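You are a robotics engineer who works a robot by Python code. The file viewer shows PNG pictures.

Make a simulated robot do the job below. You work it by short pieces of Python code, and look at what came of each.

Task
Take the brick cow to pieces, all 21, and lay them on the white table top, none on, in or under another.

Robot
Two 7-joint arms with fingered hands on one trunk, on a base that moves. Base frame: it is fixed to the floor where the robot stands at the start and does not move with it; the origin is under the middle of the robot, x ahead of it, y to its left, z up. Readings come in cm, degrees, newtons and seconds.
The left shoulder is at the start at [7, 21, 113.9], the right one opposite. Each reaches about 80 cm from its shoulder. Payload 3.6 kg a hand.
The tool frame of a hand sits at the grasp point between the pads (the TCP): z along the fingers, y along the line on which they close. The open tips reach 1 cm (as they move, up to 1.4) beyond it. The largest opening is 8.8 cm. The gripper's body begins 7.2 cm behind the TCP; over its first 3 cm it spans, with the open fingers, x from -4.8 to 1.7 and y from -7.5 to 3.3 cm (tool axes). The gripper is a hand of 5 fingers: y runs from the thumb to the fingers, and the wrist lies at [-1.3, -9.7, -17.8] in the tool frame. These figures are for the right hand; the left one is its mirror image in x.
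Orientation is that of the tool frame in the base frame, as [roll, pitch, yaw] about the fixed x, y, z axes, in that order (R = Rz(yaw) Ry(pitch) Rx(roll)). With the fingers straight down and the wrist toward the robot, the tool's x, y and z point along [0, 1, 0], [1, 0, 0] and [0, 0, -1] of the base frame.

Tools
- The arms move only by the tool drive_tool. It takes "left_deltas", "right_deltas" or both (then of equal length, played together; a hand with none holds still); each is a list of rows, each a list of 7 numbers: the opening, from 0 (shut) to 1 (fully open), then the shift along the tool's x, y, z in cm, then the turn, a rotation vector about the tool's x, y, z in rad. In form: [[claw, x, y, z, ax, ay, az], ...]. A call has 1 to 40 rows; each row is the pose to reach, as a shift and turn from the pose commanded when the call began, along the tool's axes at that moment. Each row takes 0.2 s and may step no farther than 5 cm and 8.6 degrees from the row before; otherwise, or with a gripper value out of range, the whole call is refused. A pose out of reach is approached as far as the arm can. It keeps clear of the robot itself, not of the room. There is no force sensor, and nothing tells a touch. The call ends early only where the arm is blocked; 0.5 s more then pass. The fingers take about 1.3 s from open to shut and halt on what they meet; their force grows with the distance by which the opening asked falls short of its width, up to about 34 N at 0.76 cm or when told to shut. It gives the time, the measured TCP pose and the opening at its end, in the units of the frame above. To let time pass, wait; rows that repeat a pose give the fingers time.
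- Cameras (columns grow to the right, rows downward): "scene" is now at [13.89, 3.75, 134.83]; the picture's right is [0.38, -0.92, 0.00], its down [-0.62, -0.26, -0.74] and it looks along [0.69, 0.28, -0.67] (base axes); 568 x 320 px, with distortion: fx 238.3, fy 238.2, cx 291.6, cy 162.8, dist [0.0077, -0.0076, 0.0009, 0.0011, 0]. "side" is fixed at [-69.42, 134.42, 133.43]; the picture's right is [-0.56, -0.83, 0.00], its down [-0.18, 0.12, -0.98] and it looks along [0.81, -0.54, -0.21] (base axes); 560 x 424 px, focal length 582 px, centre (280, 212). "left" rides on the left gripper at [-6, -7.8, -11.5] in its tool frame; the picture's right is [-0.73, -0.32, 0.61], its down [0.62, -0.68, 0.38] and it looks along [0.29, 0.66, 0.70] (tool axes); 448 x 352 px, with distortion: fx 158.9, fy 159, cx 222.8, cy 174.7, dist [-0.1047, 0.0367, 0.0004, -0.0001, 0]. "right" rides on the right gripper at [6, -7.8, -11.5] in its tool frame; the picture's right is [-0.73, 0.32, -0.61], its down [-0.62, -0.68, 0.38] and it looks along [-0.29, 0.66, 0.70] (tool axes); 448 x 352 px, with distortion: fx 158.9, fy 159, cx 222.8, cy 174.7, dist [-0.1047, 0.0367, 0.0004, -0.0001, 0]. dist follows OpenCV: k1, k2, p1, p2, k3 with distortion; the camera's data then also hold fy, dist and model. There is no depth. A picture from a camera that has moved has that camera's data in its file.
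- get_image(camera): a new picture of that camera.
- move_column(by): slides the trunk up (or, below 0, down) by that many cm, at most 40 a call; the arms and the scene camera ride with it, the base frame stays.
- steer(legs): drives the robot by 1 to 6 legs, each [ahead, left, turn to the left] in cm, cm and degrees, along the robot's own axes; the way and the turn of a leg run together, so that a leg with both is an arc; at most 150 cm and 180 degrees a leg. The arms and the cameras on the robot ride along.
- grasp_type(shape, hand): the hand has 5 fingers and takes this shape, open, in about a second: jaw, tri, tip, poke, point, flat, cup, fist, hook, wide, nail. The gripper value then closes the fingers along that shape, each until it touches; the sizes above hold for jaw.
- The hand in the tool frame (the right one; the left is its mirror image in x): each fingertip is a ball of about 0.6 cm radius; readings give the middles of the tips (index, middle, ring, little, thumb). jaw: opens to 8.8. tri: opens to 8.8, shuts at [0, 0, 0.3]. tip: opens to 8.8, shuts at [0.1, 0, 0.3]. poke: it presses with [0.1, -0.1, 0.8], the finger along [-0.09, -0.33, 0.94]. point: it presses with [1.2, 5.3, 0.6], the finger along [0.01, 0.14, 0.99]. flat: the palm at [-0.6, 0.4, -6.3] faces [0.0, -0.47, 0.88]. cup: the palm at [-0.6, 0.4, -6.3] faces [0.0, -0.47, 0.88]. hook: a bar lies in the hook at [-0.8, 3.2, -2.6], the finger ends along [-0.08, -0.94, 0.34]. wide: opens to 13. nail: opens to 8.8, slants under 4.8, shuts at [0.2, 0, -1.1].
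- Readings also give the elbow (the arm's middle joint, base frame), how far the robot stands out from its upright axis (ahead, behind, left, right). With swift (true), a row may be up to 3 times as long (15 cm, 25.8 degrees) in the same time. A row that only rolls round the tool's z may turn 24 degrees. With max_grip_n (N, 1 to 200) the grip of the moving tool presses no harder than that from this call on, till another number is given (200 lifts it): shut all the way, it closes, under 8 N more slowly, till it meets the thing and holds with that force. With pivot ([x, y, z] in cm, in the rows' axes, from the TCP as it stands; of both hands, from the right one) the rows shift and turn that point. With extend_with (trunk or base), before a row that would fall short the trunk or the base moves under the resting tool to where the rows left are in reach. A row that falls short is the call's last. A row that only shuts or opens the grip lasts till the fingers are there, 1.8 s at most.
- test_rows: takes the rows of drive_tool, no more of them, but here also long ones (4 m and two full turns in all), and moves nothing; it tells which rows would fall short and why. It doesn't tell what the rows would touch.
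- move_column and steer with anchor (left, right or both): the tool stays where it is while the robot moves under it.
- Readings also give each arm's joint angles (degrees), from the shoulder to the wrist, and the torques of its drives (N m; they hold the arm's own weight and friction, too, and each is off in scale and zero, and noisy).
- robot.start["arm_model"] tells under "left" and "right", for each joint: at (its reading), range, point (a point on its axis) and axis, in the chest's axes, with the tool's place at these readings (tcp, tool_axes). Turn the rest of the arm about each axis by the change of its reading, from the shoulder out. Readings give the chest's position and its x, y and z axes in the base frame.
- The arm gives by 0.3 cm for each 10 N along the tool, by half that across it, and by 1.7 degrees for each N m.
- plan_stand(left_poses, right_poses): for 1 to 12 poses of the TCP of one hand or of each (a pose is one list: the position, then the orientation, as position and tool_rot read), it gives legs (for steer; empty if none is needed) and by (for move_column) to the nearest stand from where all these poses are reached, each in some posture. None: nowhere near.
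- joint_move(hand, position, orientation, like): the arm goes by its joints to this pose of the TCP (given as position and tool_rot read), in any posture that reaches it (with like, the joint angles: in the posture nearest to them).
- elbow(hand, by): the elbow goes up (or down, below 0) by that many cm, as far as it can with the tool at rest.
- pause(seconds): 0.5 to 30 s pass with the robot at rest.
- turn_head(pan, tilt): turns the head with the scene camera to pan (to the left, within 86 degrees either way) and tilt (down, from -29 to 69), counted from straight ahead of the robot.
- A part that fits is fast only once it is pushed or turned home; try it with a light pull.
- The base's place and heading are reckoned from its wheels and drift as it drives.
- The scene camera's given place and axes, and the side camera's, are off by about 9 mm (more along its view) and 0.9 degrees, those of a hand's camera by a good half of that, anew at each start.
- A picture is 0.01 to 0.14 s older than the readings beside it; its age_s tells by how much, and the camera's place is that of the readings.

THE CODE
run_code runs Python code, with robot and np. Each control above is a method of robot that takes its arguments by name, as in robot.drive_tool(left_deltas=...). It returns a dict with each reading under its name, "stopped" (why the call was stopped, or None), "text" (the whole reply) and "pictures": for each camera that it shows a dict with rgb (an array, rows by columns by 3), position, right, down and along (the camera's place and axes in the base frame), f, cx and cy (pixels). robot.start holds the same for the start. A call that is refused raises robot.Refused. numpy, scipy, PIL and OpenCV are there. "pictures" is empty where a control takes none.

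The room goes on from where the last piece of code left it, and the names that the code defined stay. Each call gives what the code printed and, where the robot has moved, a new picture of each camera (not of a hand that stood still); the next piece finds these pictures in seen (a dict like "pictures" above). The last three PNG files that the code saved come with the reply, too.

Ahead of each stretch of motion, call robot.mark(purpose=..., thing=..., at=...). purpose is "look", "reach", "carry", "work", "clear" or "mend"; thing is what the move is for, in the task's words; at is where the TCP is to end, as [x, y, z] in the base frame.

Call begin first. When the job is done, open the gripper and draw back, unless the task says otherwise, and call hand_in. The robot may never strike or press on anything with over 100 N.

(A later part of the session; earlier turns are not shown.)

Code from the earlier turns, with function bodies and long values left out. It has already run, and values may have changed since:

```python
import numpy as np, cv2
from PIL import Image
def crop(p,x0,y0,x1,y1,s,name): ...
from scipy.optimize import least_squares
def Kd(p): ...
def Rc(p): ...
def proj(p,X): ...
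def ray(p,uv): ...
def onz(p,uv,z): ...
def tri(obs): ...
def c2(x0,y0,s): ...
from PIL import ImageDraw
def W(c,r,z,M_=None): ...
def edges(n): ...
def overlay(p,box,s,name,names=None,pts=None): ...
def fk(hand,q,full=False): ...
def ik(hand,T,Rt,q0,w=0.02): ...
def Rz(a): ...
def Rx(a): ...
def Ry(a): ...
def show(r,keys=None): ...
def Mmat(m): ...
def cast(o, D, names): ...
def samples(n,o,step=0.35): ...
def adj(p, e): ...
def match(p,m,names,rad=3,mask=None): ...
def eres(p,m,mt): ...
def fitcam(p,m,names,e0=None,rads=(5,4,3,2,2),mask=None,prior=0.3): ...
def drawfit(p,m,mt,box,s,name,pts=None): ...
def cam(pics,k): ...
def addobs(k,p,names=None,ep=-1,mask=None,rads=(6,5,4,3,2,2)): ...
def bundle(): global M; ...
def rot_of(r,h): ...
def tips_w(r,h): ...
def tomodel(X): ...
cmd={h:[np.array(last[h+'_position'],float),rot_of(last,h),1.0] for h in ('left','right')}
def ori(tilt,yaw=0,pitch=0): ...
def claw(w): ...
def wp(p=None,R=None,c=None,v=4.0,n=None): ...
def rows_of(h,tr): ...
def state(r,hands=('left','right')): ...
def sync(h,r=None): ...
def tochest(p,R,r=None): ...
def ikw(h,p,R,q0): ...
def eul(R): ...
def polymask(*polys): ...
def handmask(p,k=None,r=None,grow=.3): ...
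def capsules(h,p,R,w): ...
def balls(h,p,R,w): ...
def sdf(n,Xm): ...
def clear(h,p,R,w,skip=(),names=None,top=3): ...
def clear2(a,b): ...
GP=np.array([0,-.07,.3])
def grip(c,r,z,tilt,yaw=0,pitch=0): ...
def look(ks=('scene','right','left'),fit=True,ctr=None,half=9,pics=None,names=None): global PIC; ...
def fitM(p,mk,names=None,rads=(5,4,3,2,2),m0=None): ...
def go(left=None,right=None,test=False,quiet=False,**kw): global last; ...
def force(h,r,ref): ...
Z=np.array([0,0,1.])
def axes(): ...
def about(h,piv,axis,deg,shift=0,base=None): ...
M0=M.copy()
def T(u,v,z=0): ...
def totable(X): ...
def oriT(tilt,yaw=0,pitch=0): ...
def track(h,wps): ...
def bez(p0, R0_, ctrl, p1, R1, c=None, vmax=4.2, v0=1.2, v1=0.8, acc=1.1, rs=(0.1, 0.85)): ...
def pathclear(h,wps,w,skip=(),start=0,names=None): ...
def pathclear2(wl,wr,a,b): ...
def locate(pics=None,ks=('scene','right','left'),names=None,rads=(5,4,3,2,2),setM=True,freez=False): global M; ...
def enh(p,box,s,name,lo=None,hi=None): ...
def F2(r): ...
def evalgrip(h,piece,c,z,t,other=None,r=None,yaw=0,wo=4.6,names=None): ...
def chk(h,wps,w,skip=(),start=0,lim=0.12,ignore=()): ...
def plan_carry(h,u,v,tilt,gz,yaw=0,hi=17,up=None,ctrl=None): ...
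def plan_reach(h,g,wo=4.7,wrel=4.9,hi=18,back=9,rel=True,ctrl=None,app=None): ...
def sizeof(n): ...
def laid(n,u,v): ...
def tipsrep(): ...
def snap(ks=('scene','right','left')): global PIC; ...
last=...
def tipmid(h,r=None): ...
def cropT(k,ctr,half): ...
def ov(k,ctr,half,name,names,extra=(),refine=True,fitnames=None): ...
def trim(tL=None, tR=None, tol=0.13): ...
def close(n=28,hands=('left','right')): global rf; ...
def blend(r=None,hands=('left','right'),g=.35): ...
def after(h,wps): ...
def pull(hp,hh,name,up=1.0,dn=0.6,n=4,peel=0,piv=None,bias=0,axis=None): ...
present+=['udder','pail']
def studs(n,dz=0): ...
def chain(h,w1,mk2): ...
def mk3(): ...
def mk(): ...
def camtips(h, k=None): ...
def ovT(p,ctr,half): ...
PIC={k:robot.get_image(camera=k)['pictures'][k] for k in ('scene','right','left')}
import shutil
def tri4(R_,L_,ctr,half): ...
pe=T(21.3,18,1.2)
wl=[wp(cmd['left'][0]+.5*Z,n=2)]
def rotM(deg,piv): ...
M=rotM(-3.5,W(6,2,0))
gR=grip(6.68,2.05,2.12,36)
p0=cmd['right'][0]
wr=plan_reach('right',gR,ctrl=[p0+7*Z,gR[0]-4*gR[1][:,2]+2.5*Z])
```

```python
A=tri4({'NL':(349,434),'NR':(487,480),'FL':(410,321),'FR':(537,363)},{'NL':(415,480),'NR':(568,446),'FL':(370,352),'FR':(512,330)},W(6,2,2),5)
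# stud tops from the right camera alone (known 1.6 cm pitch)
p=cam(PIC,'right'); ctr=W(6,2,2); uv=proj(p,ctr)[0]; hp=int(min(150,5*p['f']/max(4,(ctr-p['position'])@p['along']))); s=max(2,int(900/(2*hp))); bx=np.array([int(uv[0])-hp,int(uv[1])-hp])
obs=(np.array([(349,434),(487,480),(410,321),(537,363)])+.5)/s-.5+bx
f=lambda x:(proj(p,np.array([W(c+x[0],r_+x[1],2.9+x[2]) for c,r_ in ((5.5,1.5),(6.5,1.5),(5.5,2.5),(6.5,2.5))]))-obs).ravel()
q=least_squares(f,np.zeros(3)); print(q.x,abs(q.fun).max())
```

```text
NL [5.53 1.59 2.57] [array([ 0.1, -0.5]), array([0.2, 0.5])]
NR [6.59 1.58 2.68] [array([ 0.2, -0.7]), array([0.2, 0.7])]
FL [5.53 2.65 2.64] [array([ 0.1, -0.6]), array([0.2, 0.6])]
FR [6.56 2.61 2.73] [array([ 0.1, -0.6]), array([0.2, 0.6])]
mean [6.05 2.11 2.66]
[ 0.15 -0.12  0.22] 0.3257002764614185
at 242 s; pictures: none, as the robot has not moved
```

```python
PIC={k:robot.get_image(camera=k)['pictures'][k] for k in ('scene','right','left')}
for k in ('right','left'):
    p=cam(PIC,k); mk=handmask(p,k)
    m,mt,rs=fitM(p,mk,None); print(k,'seat offset(u,v,z)',(W(6,2,2.2,m)-W(6,2,2.2))@Mmat(M),'yaw %.2f'%(m[3]-M[3]),len(rs),np.median(abs(rs)))
p=cam(PIC,'right'); uv=proj(p,W(7,2,1))[0]; x0,y0=int(uv[0])-110,int(uv[1])-80
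g=np.array(Image.fromarray(p['rgb']).crop((x0,y0,x0+200,y0+160)).resize((200*6,160*6),Image.BICUBIC)); im=Image.fromarray((255*(g/255)**.6).astype(np.uint8)); d=ImageDraw.Draw(im)
f=lambda X:[tuple(q) for q in (proj(p,X)-[x0,y0]+.5)*6-.5]
for n in ('seat','plate'):
    for e in edges(n)+studs(n): d.line(f(e),fill=(255,0,0),width=1)
im.save('a.png')
ov('right',W(6,2,2),3.5,'b.png',['seat'],refine=False)
ov('left',W(6,2,2),3.5,'c.png',['seat'],refine=False)
```

```text
right seat offset(u,v,z) [ 0.21 -0.01 -0.25] yaw -0.16 28 0.15671361011755322
left seat offset(u,v,z) [0.21 0.02 0.08] yaw 0.18 14 0.1676106650472161
at 242 s; pictures: a.png, b.png, c.png
```

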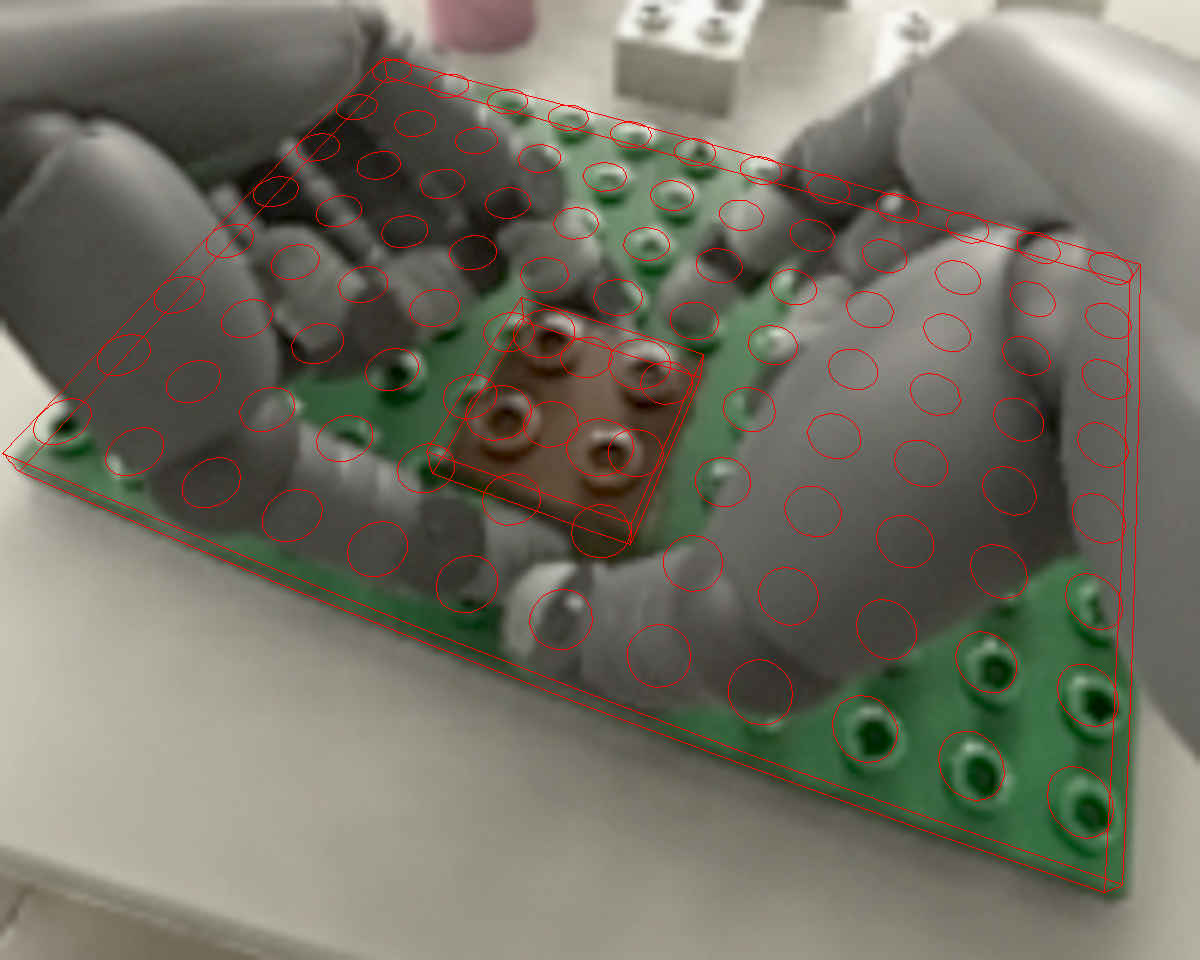

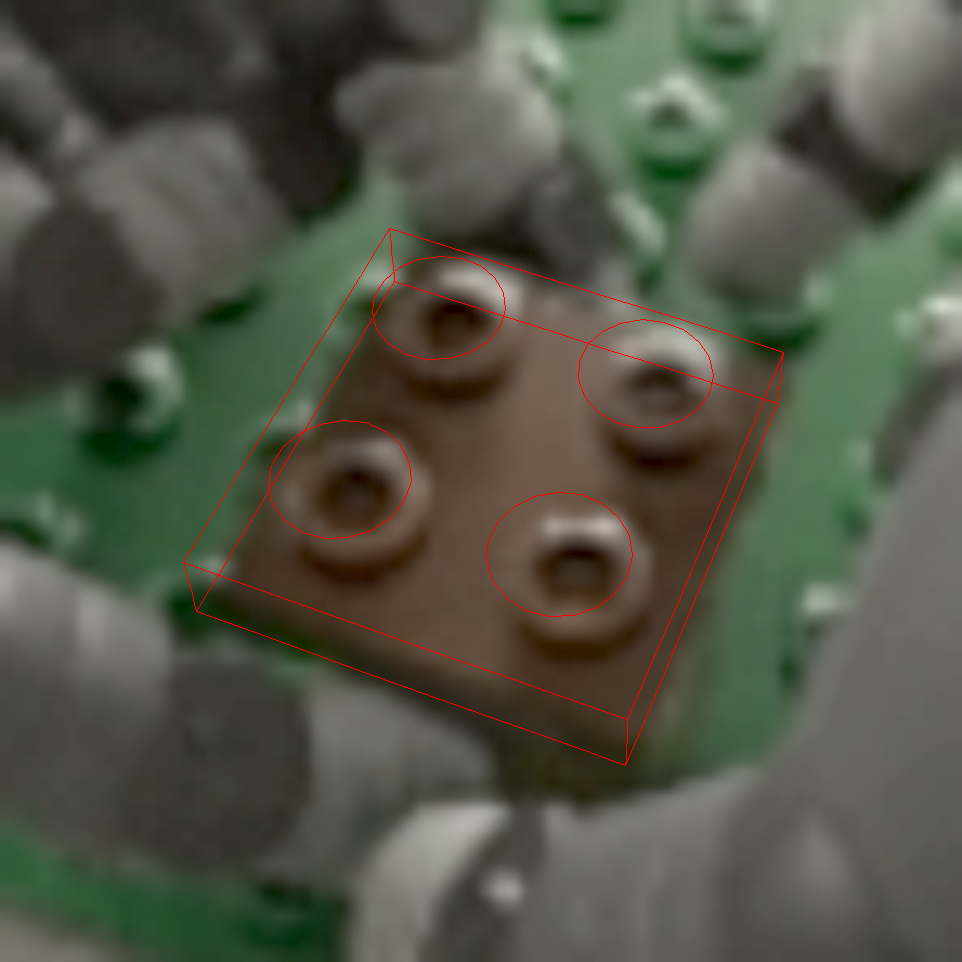

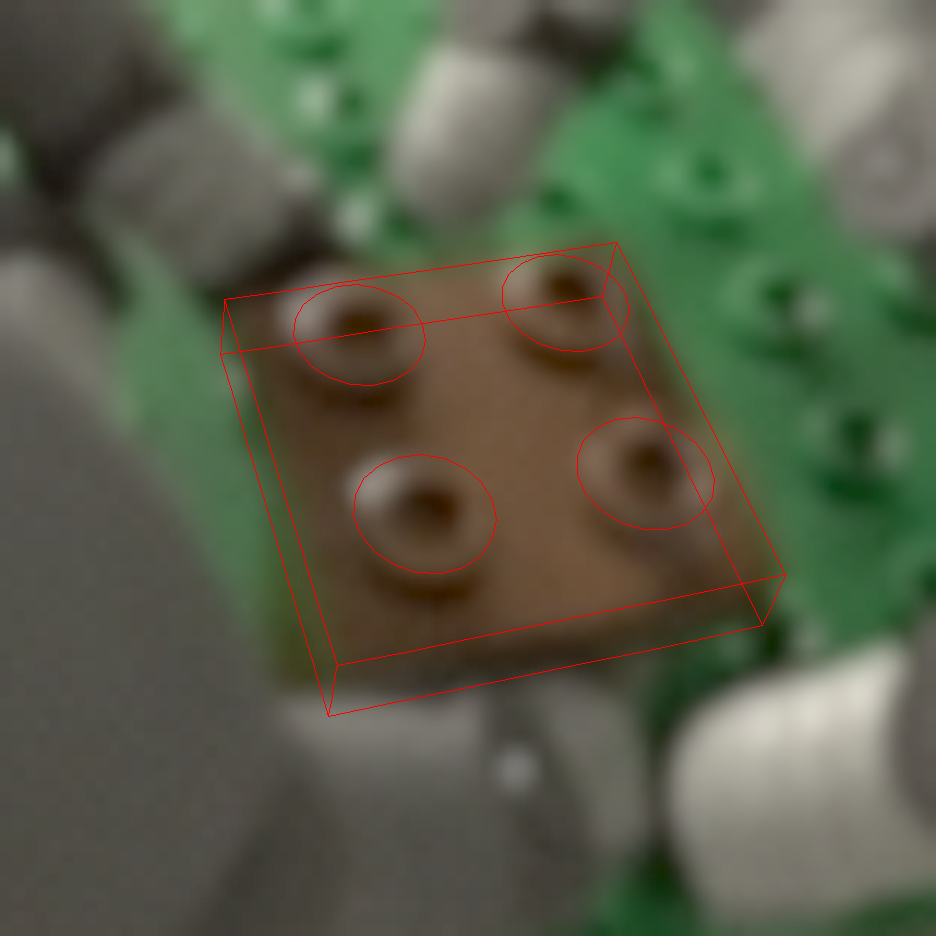

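```python
r=close(19)
look(ks=('right','left'),ctr=W(6,2,2),half=4,fit=False)
print(last['right_fingertips'])
```

```text
F L [ 0.13 -0.53 -0.32] R [ 0.16  1.14 -1.37]
left tips [[6.04, 3.13, 1.05], [6.03, 0.79, 1.06]]
right tips [[6.6, 3.2, 2.14], [6.74, 0.82, 2.09]]
left span 3.73
right span 3.81
[[0.14, 1.81, 0.28], [-0.73, -0.31, -4.44], [-2.13, -0.63, -5.05], [-3.01, -0.63, -5.61], [-0.06, -2.0, 0.17]]
at 244 s; pictures: scene, right, side, a.png, b.png
```

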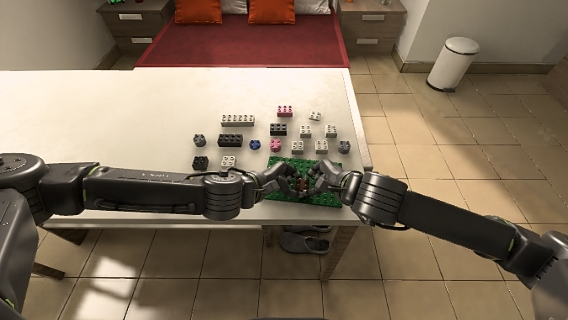

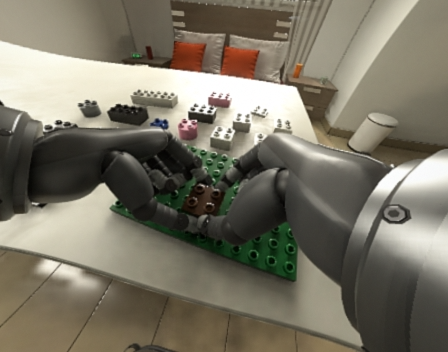

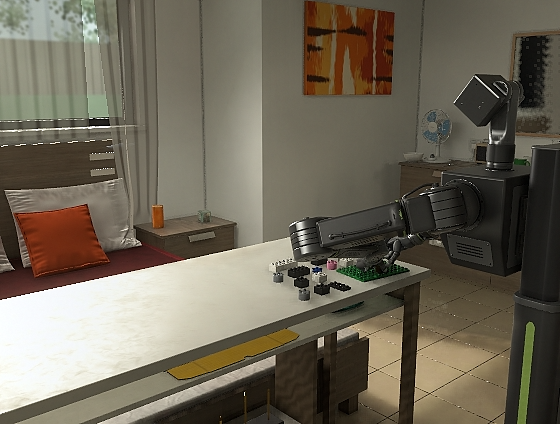

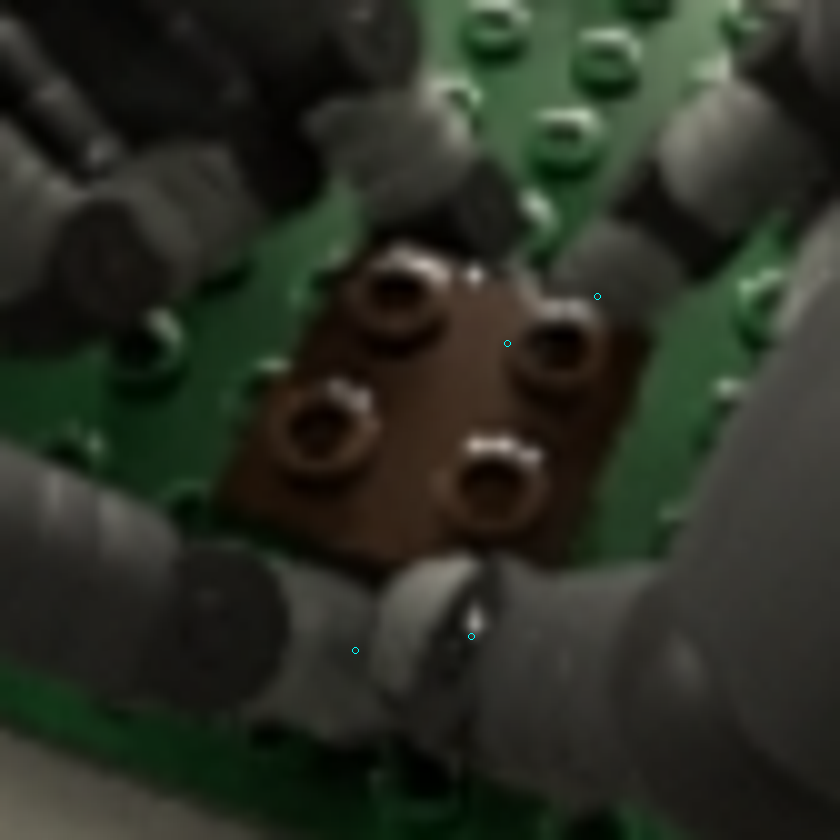

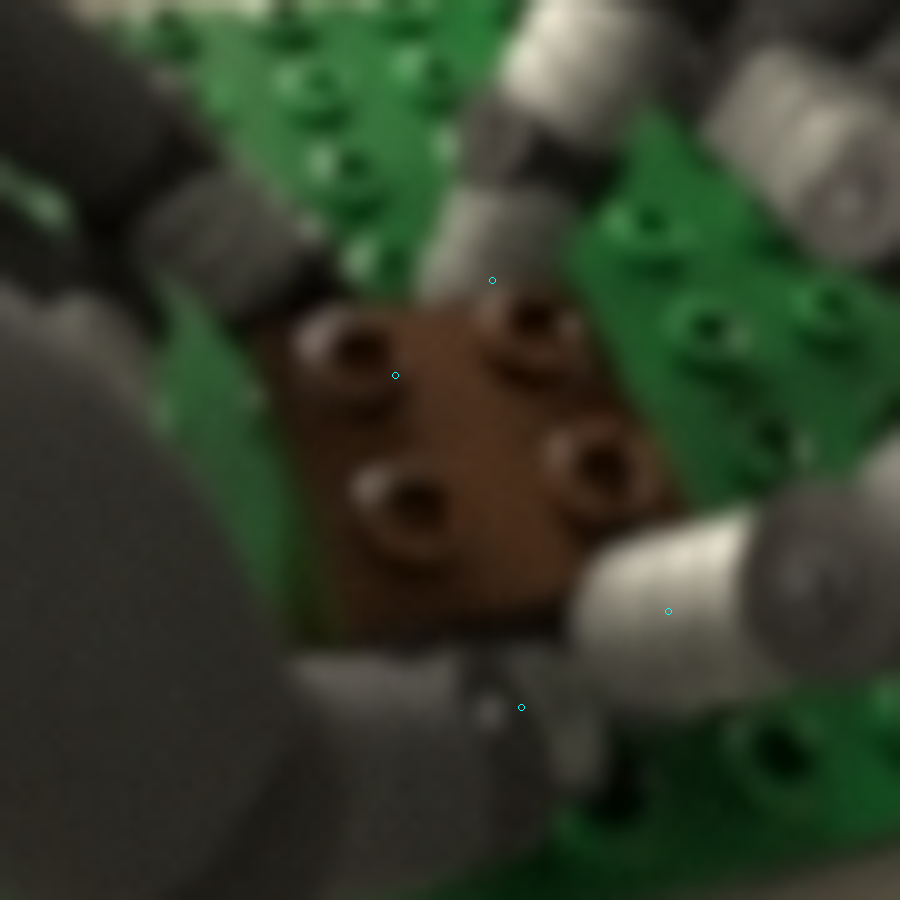

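```python
U,V=axes()
r=pull('right','left','seat of the stool',up=.4,dn=.25,n=6,peel=-7,piv=W(5,2,1.92),axis=V); tipsrep()
look(ks=('right','left'),ctr=W(6,2,2),half=4,fit=False)
```

```text
left model [5.82 2.05 1.07] err(u,v,z) [ 0.01 -0.01  0.28] rot [ 0.7 -0.4 -0.3] w 2.27 tips [-0.19, 1.64, 0.38] [-0.21, -1.93, 0.21] q [  72.   42. -103.  125.   11.  -43.  129.] tau [6.77, 1.18, 2.22, 0.78, 0.32, -0.36, -0.22]
right model [6.69 2.   3.16] err(u,v,z) [-0.08 -0.15  0.06] rot [ 0.1 -0.  -0.1] w 2.3 tips [0.14, 1.81, 0.28] [0.08, -1.97, 0.16] q [  48.   44.  -68.  135. -156.   76.  -81.] tau [9.1, 0.57, 5.98, 3.74, -0.22, -0.41, -0.15]
F L [-2.   -1.98  5.08] R [ 0.94  0.25 -0.74]
left tips [[6.01, 3.09, 0.96], [6.08, 0.86, 1.05]]
right tips [[6.53, 3.13, 2.99], [6.6, 0.77, 3.06]]
at 246 s; pictures: scene, right, side, a.png, b.png
```

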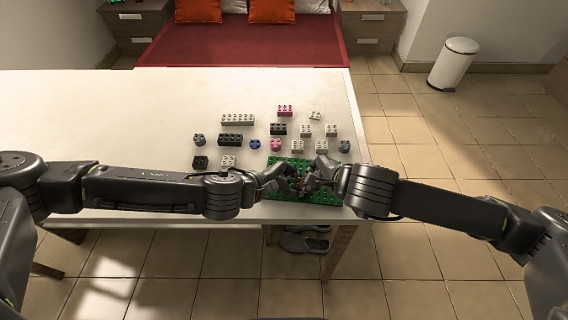

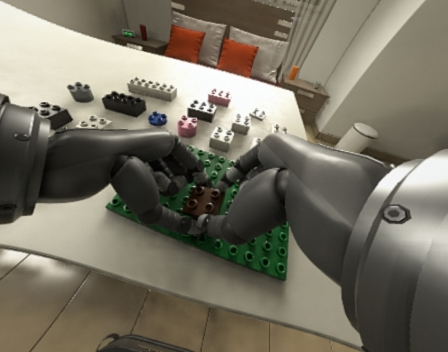

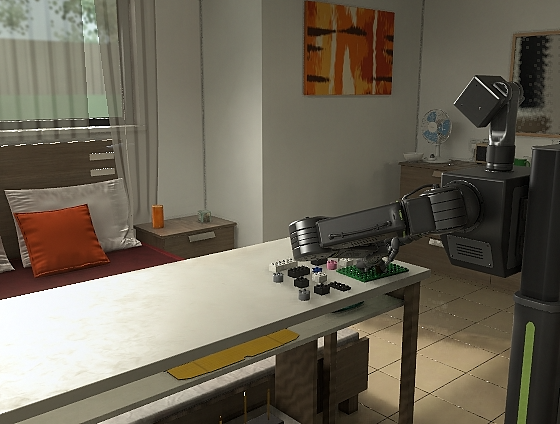

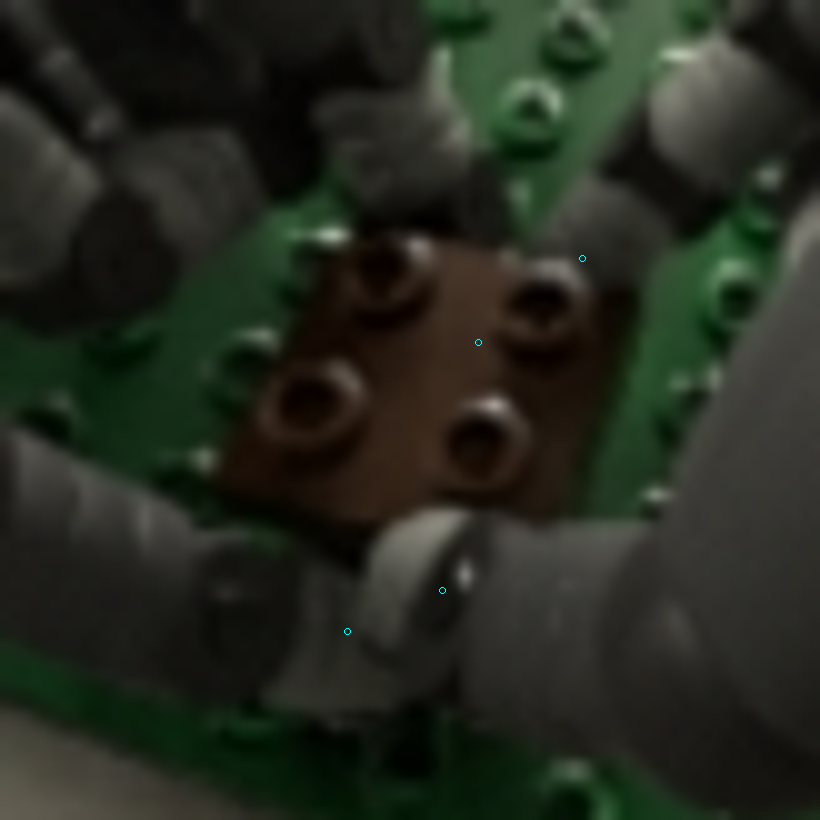

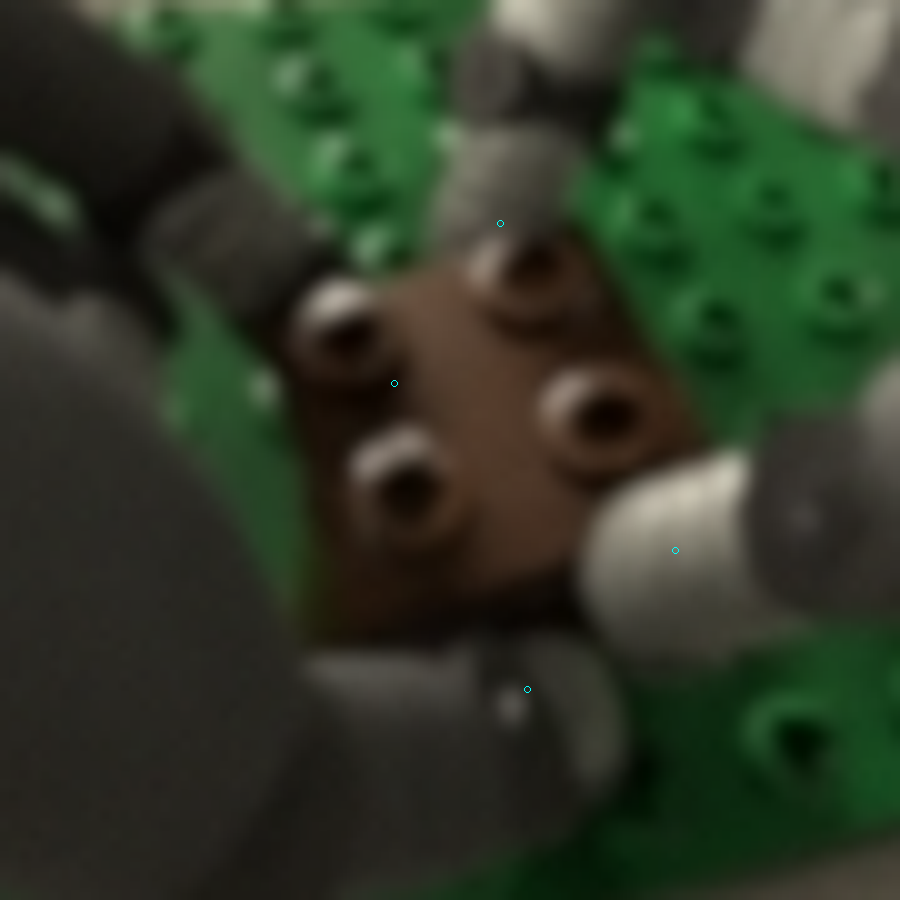

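```python
A=tri4({'NL':(310,402),'NR':(481,444),'FL':(387,270),'FR':(543,298)},{'NL':(407,487),'NR':(603,415),'FL':(347,331),'FR':(533,266)},W(6,2,2),4)
c=A.mean(0); u,s,vt=np.linalg.svd(A-c); nrm=vt[2]*np.sign(vt[2][2]); nm=nrm@Mmat(M); print('normal',nm,np.degrees(np.arcsin(nm[:2])))
tp=tips_w(last,'right')[[0,4]]; print('tips over mid-plane',(tp-(c-.6*nrm))@nrm)
Rn=cmd['right'][1]; ntool=Rn.T@nrm
for t in (36,40,44,48): print(t,(oriT(t)@ntool)@Mmat(M0))
```

```text
NL [5.47 1.53 2.85] [array([-0.1,  0.4]), array([-0.2, -0.5])]
NR [6.47 1.53 3.34] [array([-0.1,  0.4]), array([-0.2, -0.4])]
FL [5.46 2.6  2.79] [array([ 0., -0.]), array([0., 0.])]
FR [6.45 2.52 3.47] [array([-0. ,  0.3]), array([-0.1, -0.3])]
mean [5.96 2.05 3.11]
normal [-0.34 -0.02  0.94] [-20.16  -1.22]
tips over mid-plane [0.13 0.24]
36 [-0.23 -0.02  0.97]
40 [-0.16 -0.02  0.99]
44 [-0.09 -0.02  1.  ]
48 [-0.02 -0.02  1.  ]
at 246 s; pictures: none, as the robot has not moved
```

```python
present.remove('seat')
blend(hands=('right',),g=.25)
p0=cmd['right'][0]; pe=T(21.2,32,.85)
wr=plan_carry('right',21.2,32,46,.85,ctrl=[p0+5*Z,(p0+pe)/2+8*Z,pe+7*Z])
wl=[wp(n=2),wp(cmd['left'][0]+.3*Z,n=2)]
chk('right',wr,3.8,start=1,lim=.5,ignore=('table',)); print(clear('right',*after('right',wr)[:2],4.6)); print(pathclear2(wl,wr,3.1,3.1))
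assert go(left=wl,right=wr,test=True)
robot.mark(purpose="carry",thing="seat of the stool",at=list(wr[-1]['p']))
r=go(left=wl,right=wr,max_grip_n=11)
print(totable(tips_w(last,'right')[[0,4]])); tipsrep()
look(ks=('right',),ctr=T(20.5,32,.5),half=7,fit=False)
shutil.copy('a.png','d.png')
look(ks=('left','scene'),ctr=W(8,2,2),half=10,fit=False)
Image.open('d.png').save('c.png')
```

```text
right clear [(2.1, 'laid bodyR', 't3', 8), (2.49, 'laid bodyR', 't3', 9)]
[(0.08, 'table', 't3'), (2.54, 'laid bodyR', 't3'), (4.84, 'laid spot', 'i3')]
((1.84, 't2', 't3'), 0)
12 rows: ['every row is in reach']
left model [5.82 2.07 1.12] err(u,v,z) [0.01 0.01 0.03] rot [ 0.3 -0.3 -0.1] w 2.51 tips [-0.03, 1.77, 0.37] [-0.21, -2.13, 0.04] q [  72.   42. -104.  126.   11.  -44.  129.] tau [8.43, 1.17, 4.58, 2.23, -0.15, 0.12, -0.14]
right model [11.37 19.84  0.21] err(u,v,z) [ 0.01  0.09 -0.16] rot [-0.1  0.1  0.3] w 2.61 tips [0.04, 1.77, 0.25] [0.01, -2.1, 0.25] q [  60.   30.  -58.   52.  -82.   39. -168.] tau [14.47, 2.36, 5.79, 2.68, 0.32, -0.38, -0.13]
[[21.22 33.93  0.76]
 [21.26 30.06  0.74]]
left tips [[5.93, 3.18, 0.89], [6.02, 0.74, 1.23]]
right tips [[11.1, 20.92, 0.07], [11.41, 18.53, 0.05]]
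at 249 s; pictures: scene, right, side, a.png, b.png, c.png
```

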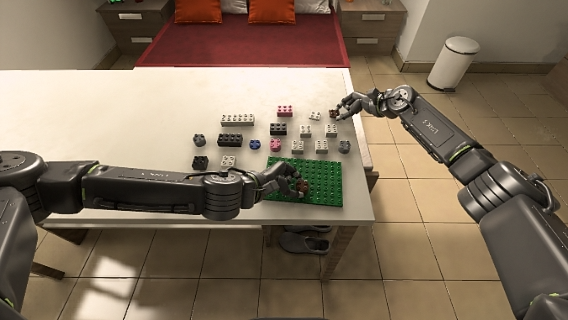

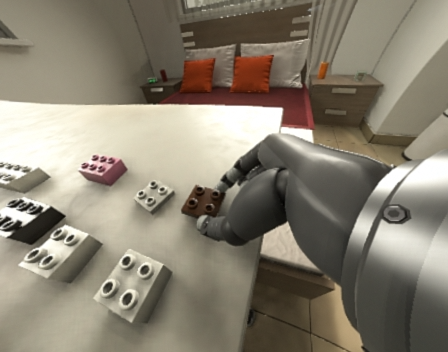

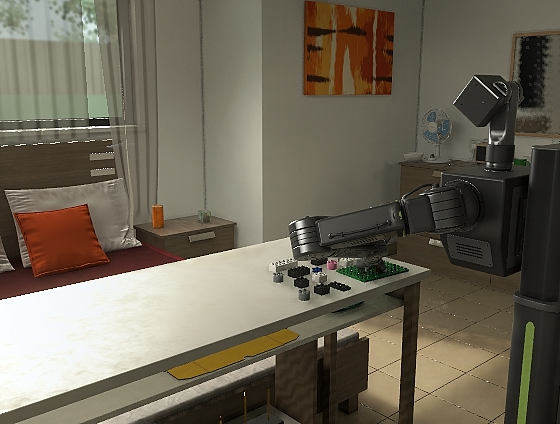

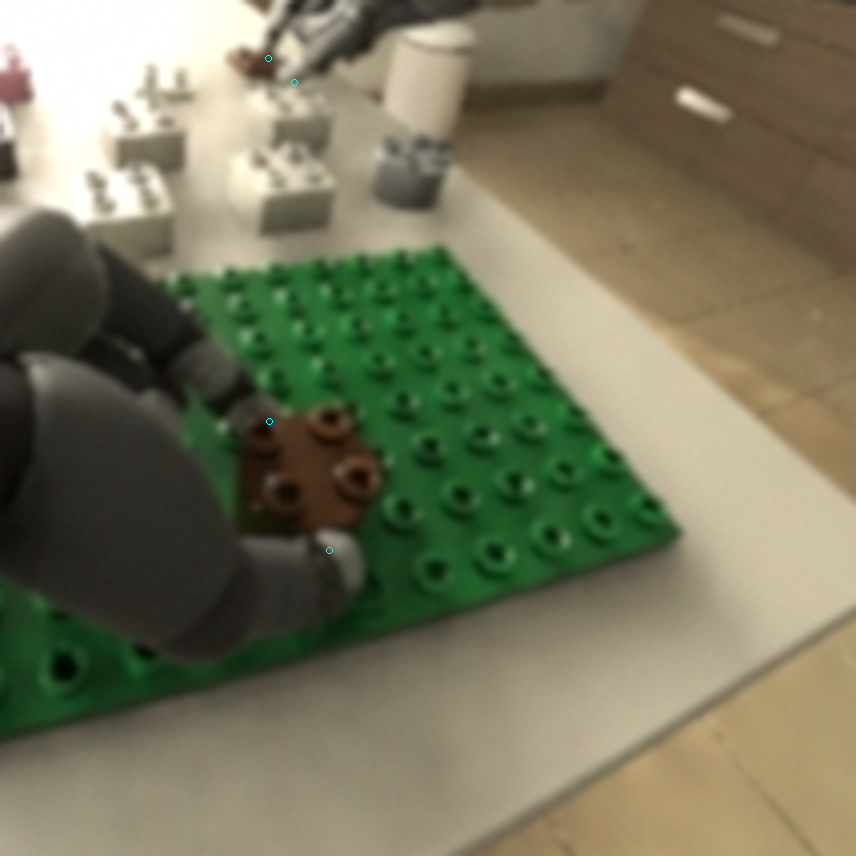

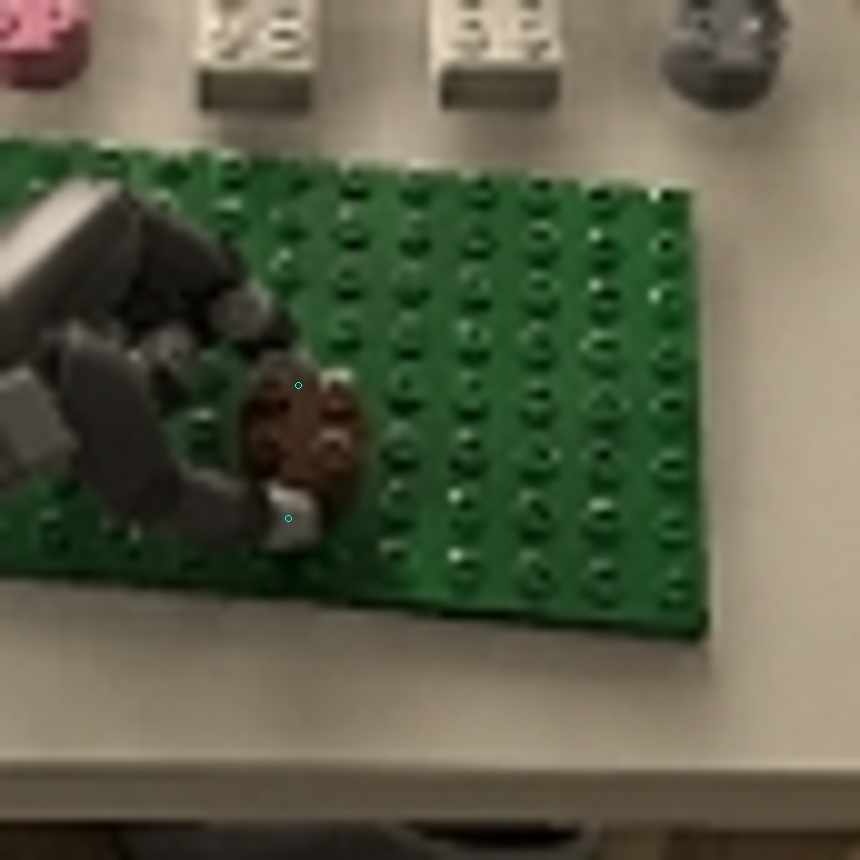

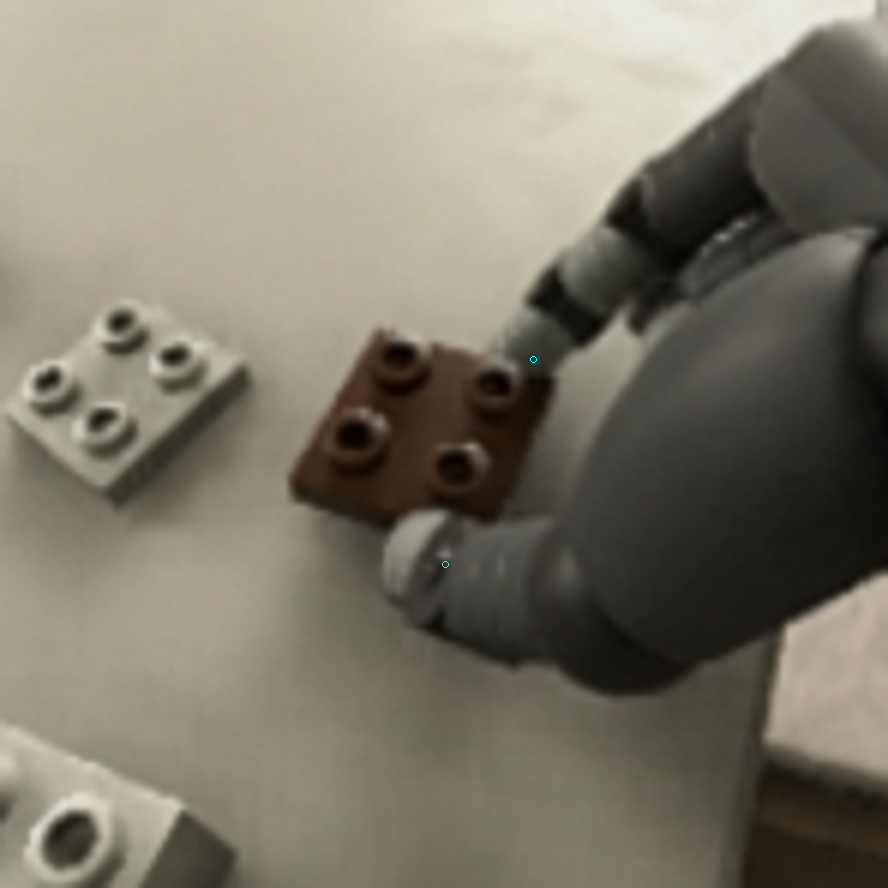

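```python
laid('seat',20.2,32)
locate(PIC,ks=('scene','left'))
blend(hands=('right',),g=.25)
gR=grip(8.0,1.97,.8,32)
p0=cmd['right'][0]
wr=plan_reach('right',gR,wo=2.1,wrel=4.5,ctrl=[p0+9*Z,(p0+gR[0])/2+9*Z,gR[0]-3*gR[1][:,2]+3*Z])
for x in wr[:4]: x['c']=claw(4.5)
print(pathclear('right',wr,3.1,start=5)); chk('right',wr,None,start=4,lim=.5,ignore=('plate','table')); print(pathclear2(None,wr,3.1,3.1))
U,V=axes()
pp=about('left',W(6,3,0),U,-12,.5*Z); print(clear2((*pp,3.1),(gR[0]-.5*Z,gR[1],3.1)), clear('left',*pp,3.6,skip=('stoolleg',)))
assert go(right=wr,test=True)
robot.mark(purpose="reach",thing="green baseplate, to hold it down",at=list(gR[0]))
r=go(right=wr,max_grip_n=26)
tipsrep(); print(tomodel(cmd['left'][0]+cmd['left'][1]@GP))
look(ks=('right','left'),ctr=W(7,2,1),half=5,fit=False)
```

```text
plate moved (u,v,z) [-0.13 -0.2  -0.  ] yaw 1.60 | total [0.29 1.39 0.05] -5.1 {'scene': (138, 0.52), 'left': (71, 0.42)}
[((-0.26, 'plate', 't3'), 14), ((0.43, 'plate', 't3'), 13)]
right clear [(1.58, 'stoolleg', 't3', 14), (1.7, 'stoolleg', 't3', 13)]
((1.81, 't3', 't3'), 14)
(2.3, 't3', 't3', 'cams', 6.3) [(0.21, 'plate', 'i3'), (0.94, 'stoolleg', 'm2'), (1.19, 'table', 'i3')]
15 rows: ['every row is in reach']
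right model [8.05 1.95 1.1 ] err(u,v,z) [-0.08 -0.1   0.05] rot [-0.1  0.3  0. ] w 1.99 tips [0.02, 1.59, 0.39] [-0.08, -1.71, 0.15] q [  48.   53.  -74.  135. -158.   63.  -78.] tau [8.05, 3.18, 5.64, 3.51, -0.28, -0.15, -0.14]
left tips [[5.91, 3.27, 1.02], [5.99, 0.96, 1.09]]
right tips [[7.91, 2.94, 0.78], [8.04, 0.88, 0.94]]
[5.93 2.15 0.88]
at 253 s; pictures: scene, right, side, a.png, b.png
```

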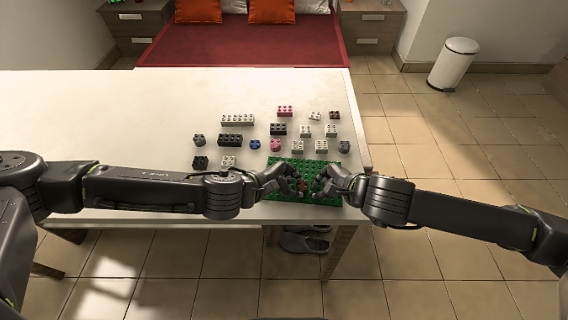

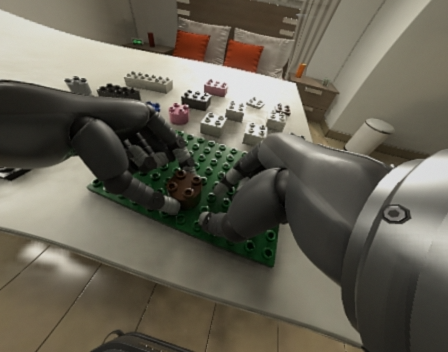

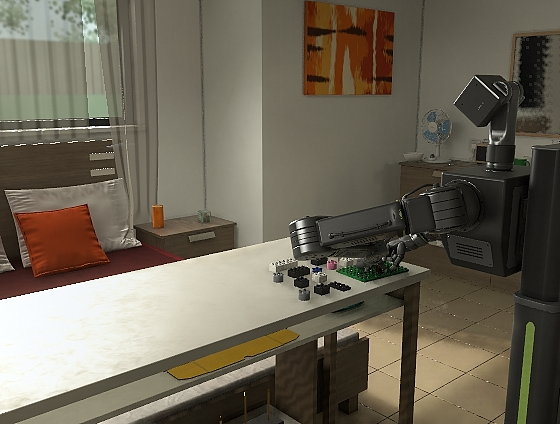

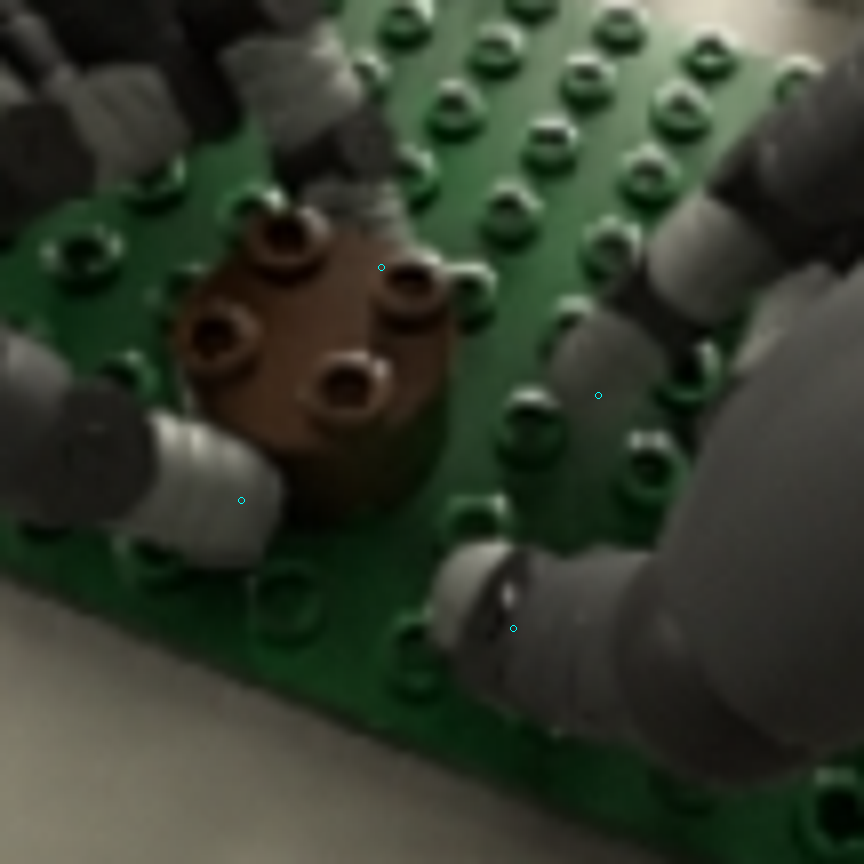

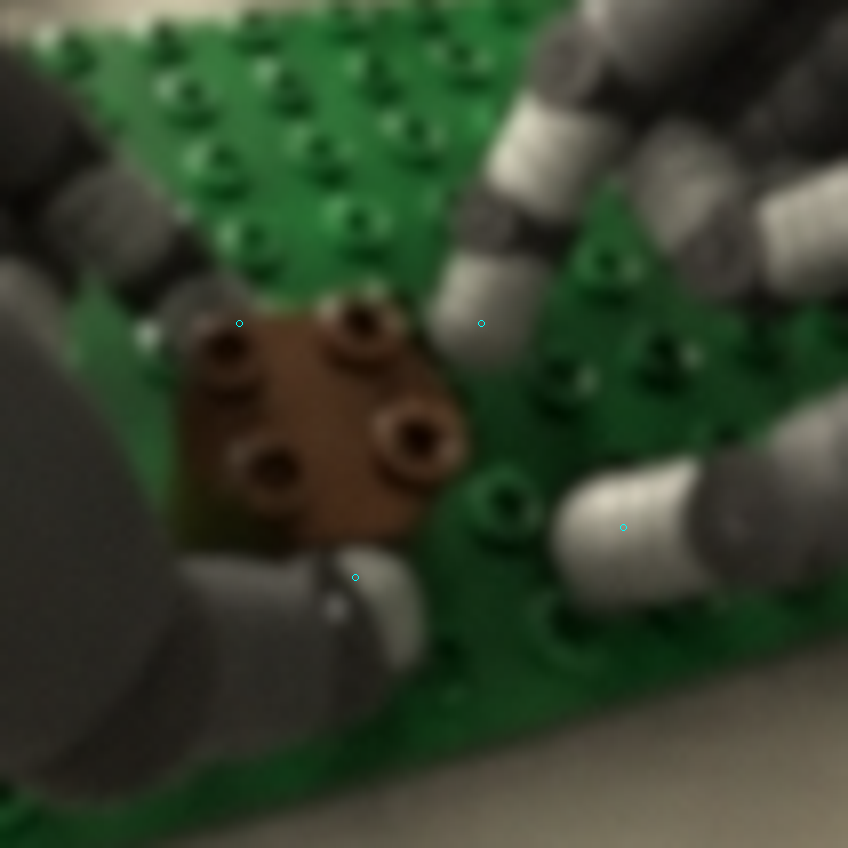

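```python
U,V=axes()
pp=about('left',W(6,3,0),U,-12,.55*Z)
wl=[wp(n=3),wp(*pp,n=6)]
wr=[wp(cmd['right'][0]-.55*Z+.08*V,n=2),wp(cmd['right'][0]-.8*Z+.08*V,n=2)]
assert go(left=wl,right=wr,test=True)
robot.mark(purpose="work",thing="leg of the stool",at=list(pp[0]))
rf=last
r=go(left=wl,right=wr,max_grip_n=26); F2(r); tipsrep()
look(ks=('right','left'),ctr=W(7,2,1),half=6,fit=False)
```

```text
9 rows: ['every row is in reach']
left model [5.85 2.31 1.86] err(u,v,z) [ 0.1  -0.05 -0.02] rot [ 0.1 -0.5 -0.1] w 2.04 tips [0.02, 1.64, 0.3] [0.12, -1.93, 0.21] q [  81.   40. -106.  122.   34.  -39.  124.] tau [9.98, 0.2, 5.97, 1.96, -0.23, 0.39, -0.07]
right model [8.09 2.12 0.74] err(u,v,z) [-0.02  0.09  0.49] rot [-0.   0.4  0.1] w 2.06 tips [0.17, 1.19, 0.22] [0.04, -1.1, 0.03] q [  47.   53.  -74.  134. -158.   62.  -78.] tau [4.44, 2.58, 2.03, 1.73, 0.61, 0.4, -0.35]
F L [-1.61 -1.37 -2.89] R [ 3.19 -0.44 10.9 ]
left tips [[5.94, 3.29, 1.31], [5.94, 1.1, 2.03]]
right tips [[7.92, 2.87, 0.65], [8.06, 1.44, 0.74]]
at 257 s; pictures: scene, right, left, side, a.png, b.png
```

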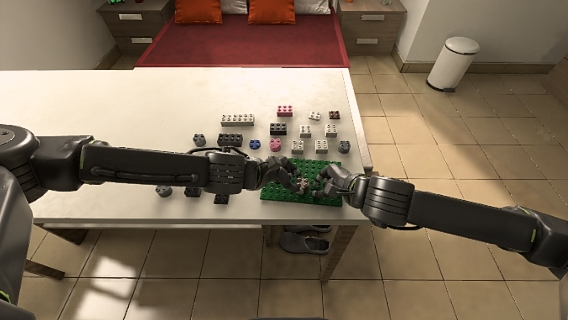

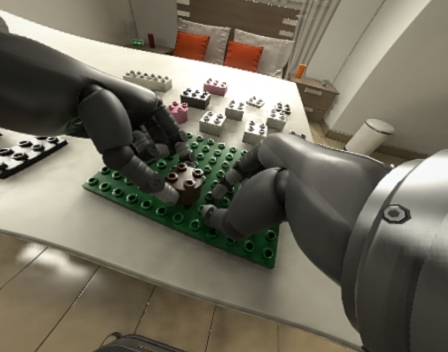

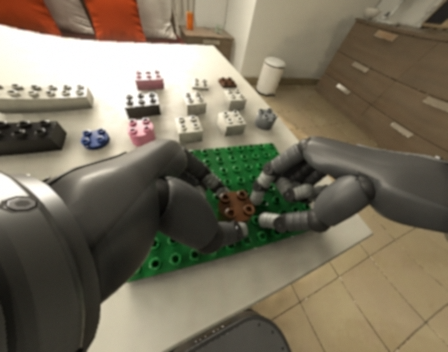

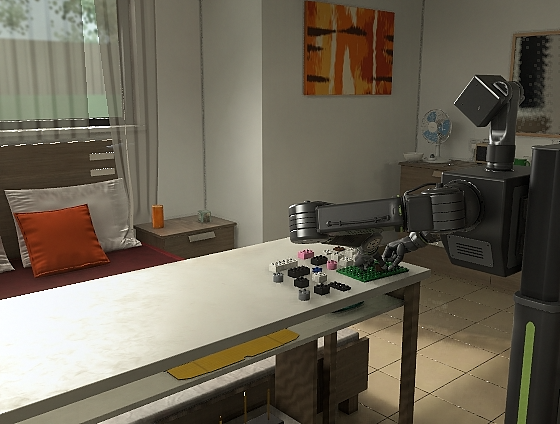

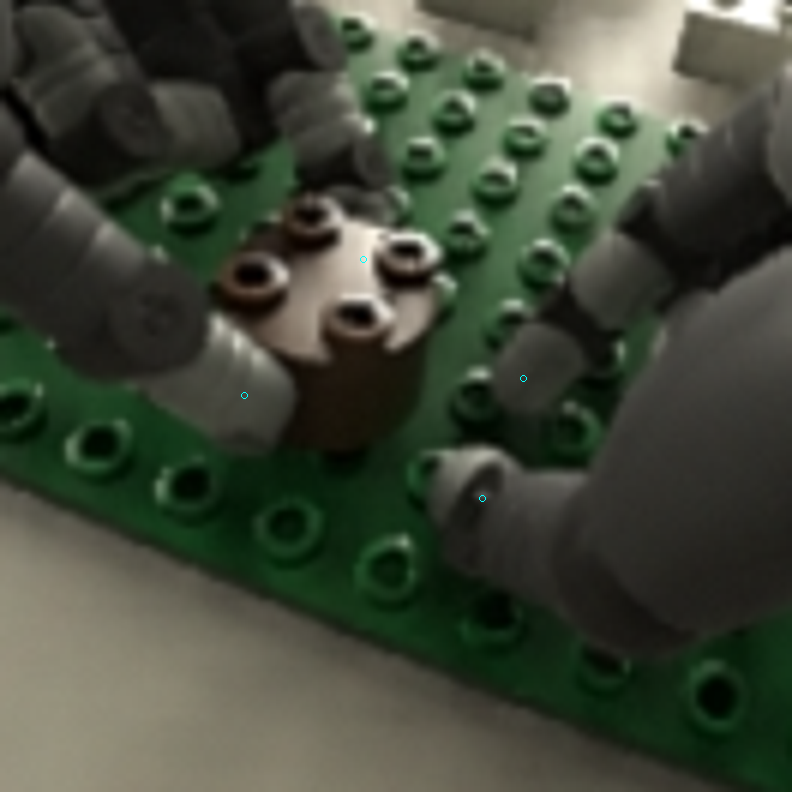

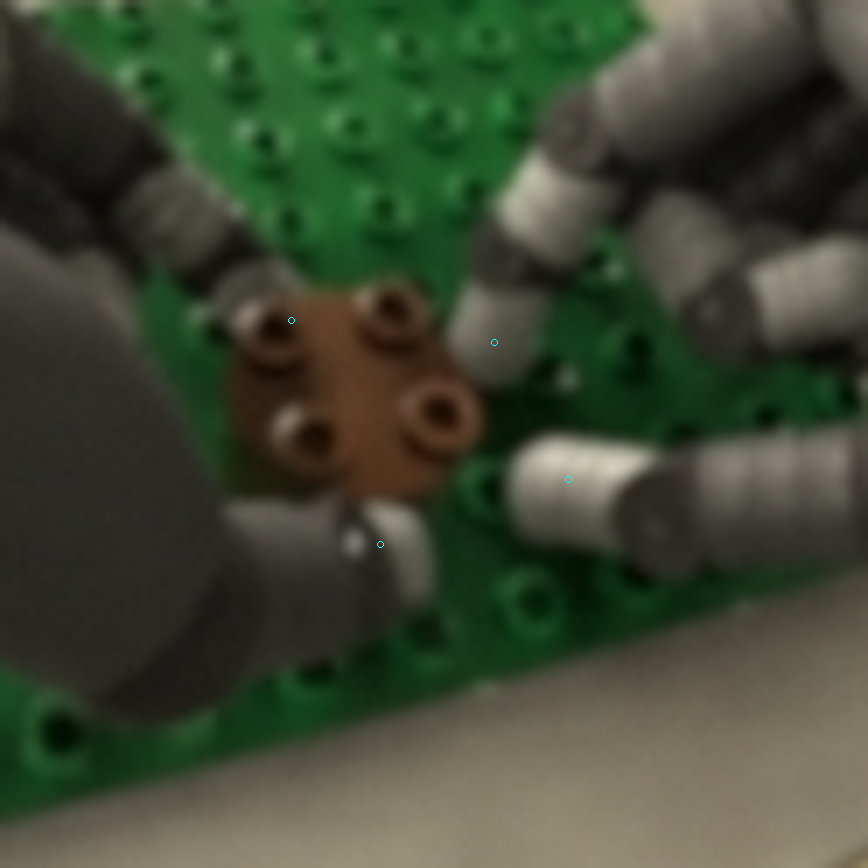

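```python
present.remove('stoolleg')
blend(hands=('left',),g=.25)
p0=cmd['left'][0]; pe=T(-23,12.8,1.15)
wl=plan_carry('left',-23,12.8,-43,1.15,ctrl=[p0+7*Z,(p0+pe)/2+11*Z,pe+8*Z])
q0,Rq,_=cmd['right']; qe=T(21,3,14)
wr=[wp(n=1)]+bez(q0,Rq,[q0+7*Z],qe,oriT(32),c=claw(6.5),v0=.8)
for x in wr[:3]: x['c']=cmd['right'][2]
chk('left',wl,3.7,start=1,lim=.3); print(clear('left',*after('left',wl)[:2],4.9)); print(pathclear2(wl,wr,3.1,3.1))
assert go(left=wl,right=wr,test=True)
robot.mark(purpose="carry",thing="leg of the stool",at=list(wl[-1]['p']))
r=go(left=wl,right=wr,max_grip_n=14)
print(totable(tips_w(last,'left')[[0,4]]))
look(ks=('left',),ctr=T(-23,12.8,.5),half=7,fit=False)
```

```text
left clear [(0.38, 'table', 't3', 13), (0.95, 'table', 't3', 12)]
[(0.38, 'table', 't3'), (2.02, 'laid can2', 't2'), (3.59, 'laid pail', 'i3')]
((3.17, 'i3', 'i3'), 0)
14 rows: ['every row is in reach']
left model [-14.97   5.28   0.57] err(u,v,z) [-0.14 -0.08 -0.11] rot [ 0.2 -0.5  0.1] w 2.21 tips [0.02, 1.64, 0.3] [-0.27, -2.12, 0.31] q [  79.   77. -106.   98.  140.  -20.   -9.] tau [6.33, 1.84, 4.72, 0.87, -0.01, 0.21, -0.09]
right model [13.16  1.6  13.36] err(u,v,z) [-0.04 -0.05  0.05] rot [-0.1 -0.1 -0.1] w 6.71 tips [0.1, 3.94, 0.35] [-0.05, -3.97, 0.29] q [  63.   75.  -62.  143. -120.   57.  -96.] tau [6.66, 3.68, 6.4, 1.17, -0.13, -0.42, -0.16]
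[[-23.16  14.45   1.03]
 [-22.94  10.69   1.22]]
at 261 s; pictures: scene, right, left, side, a.png
```

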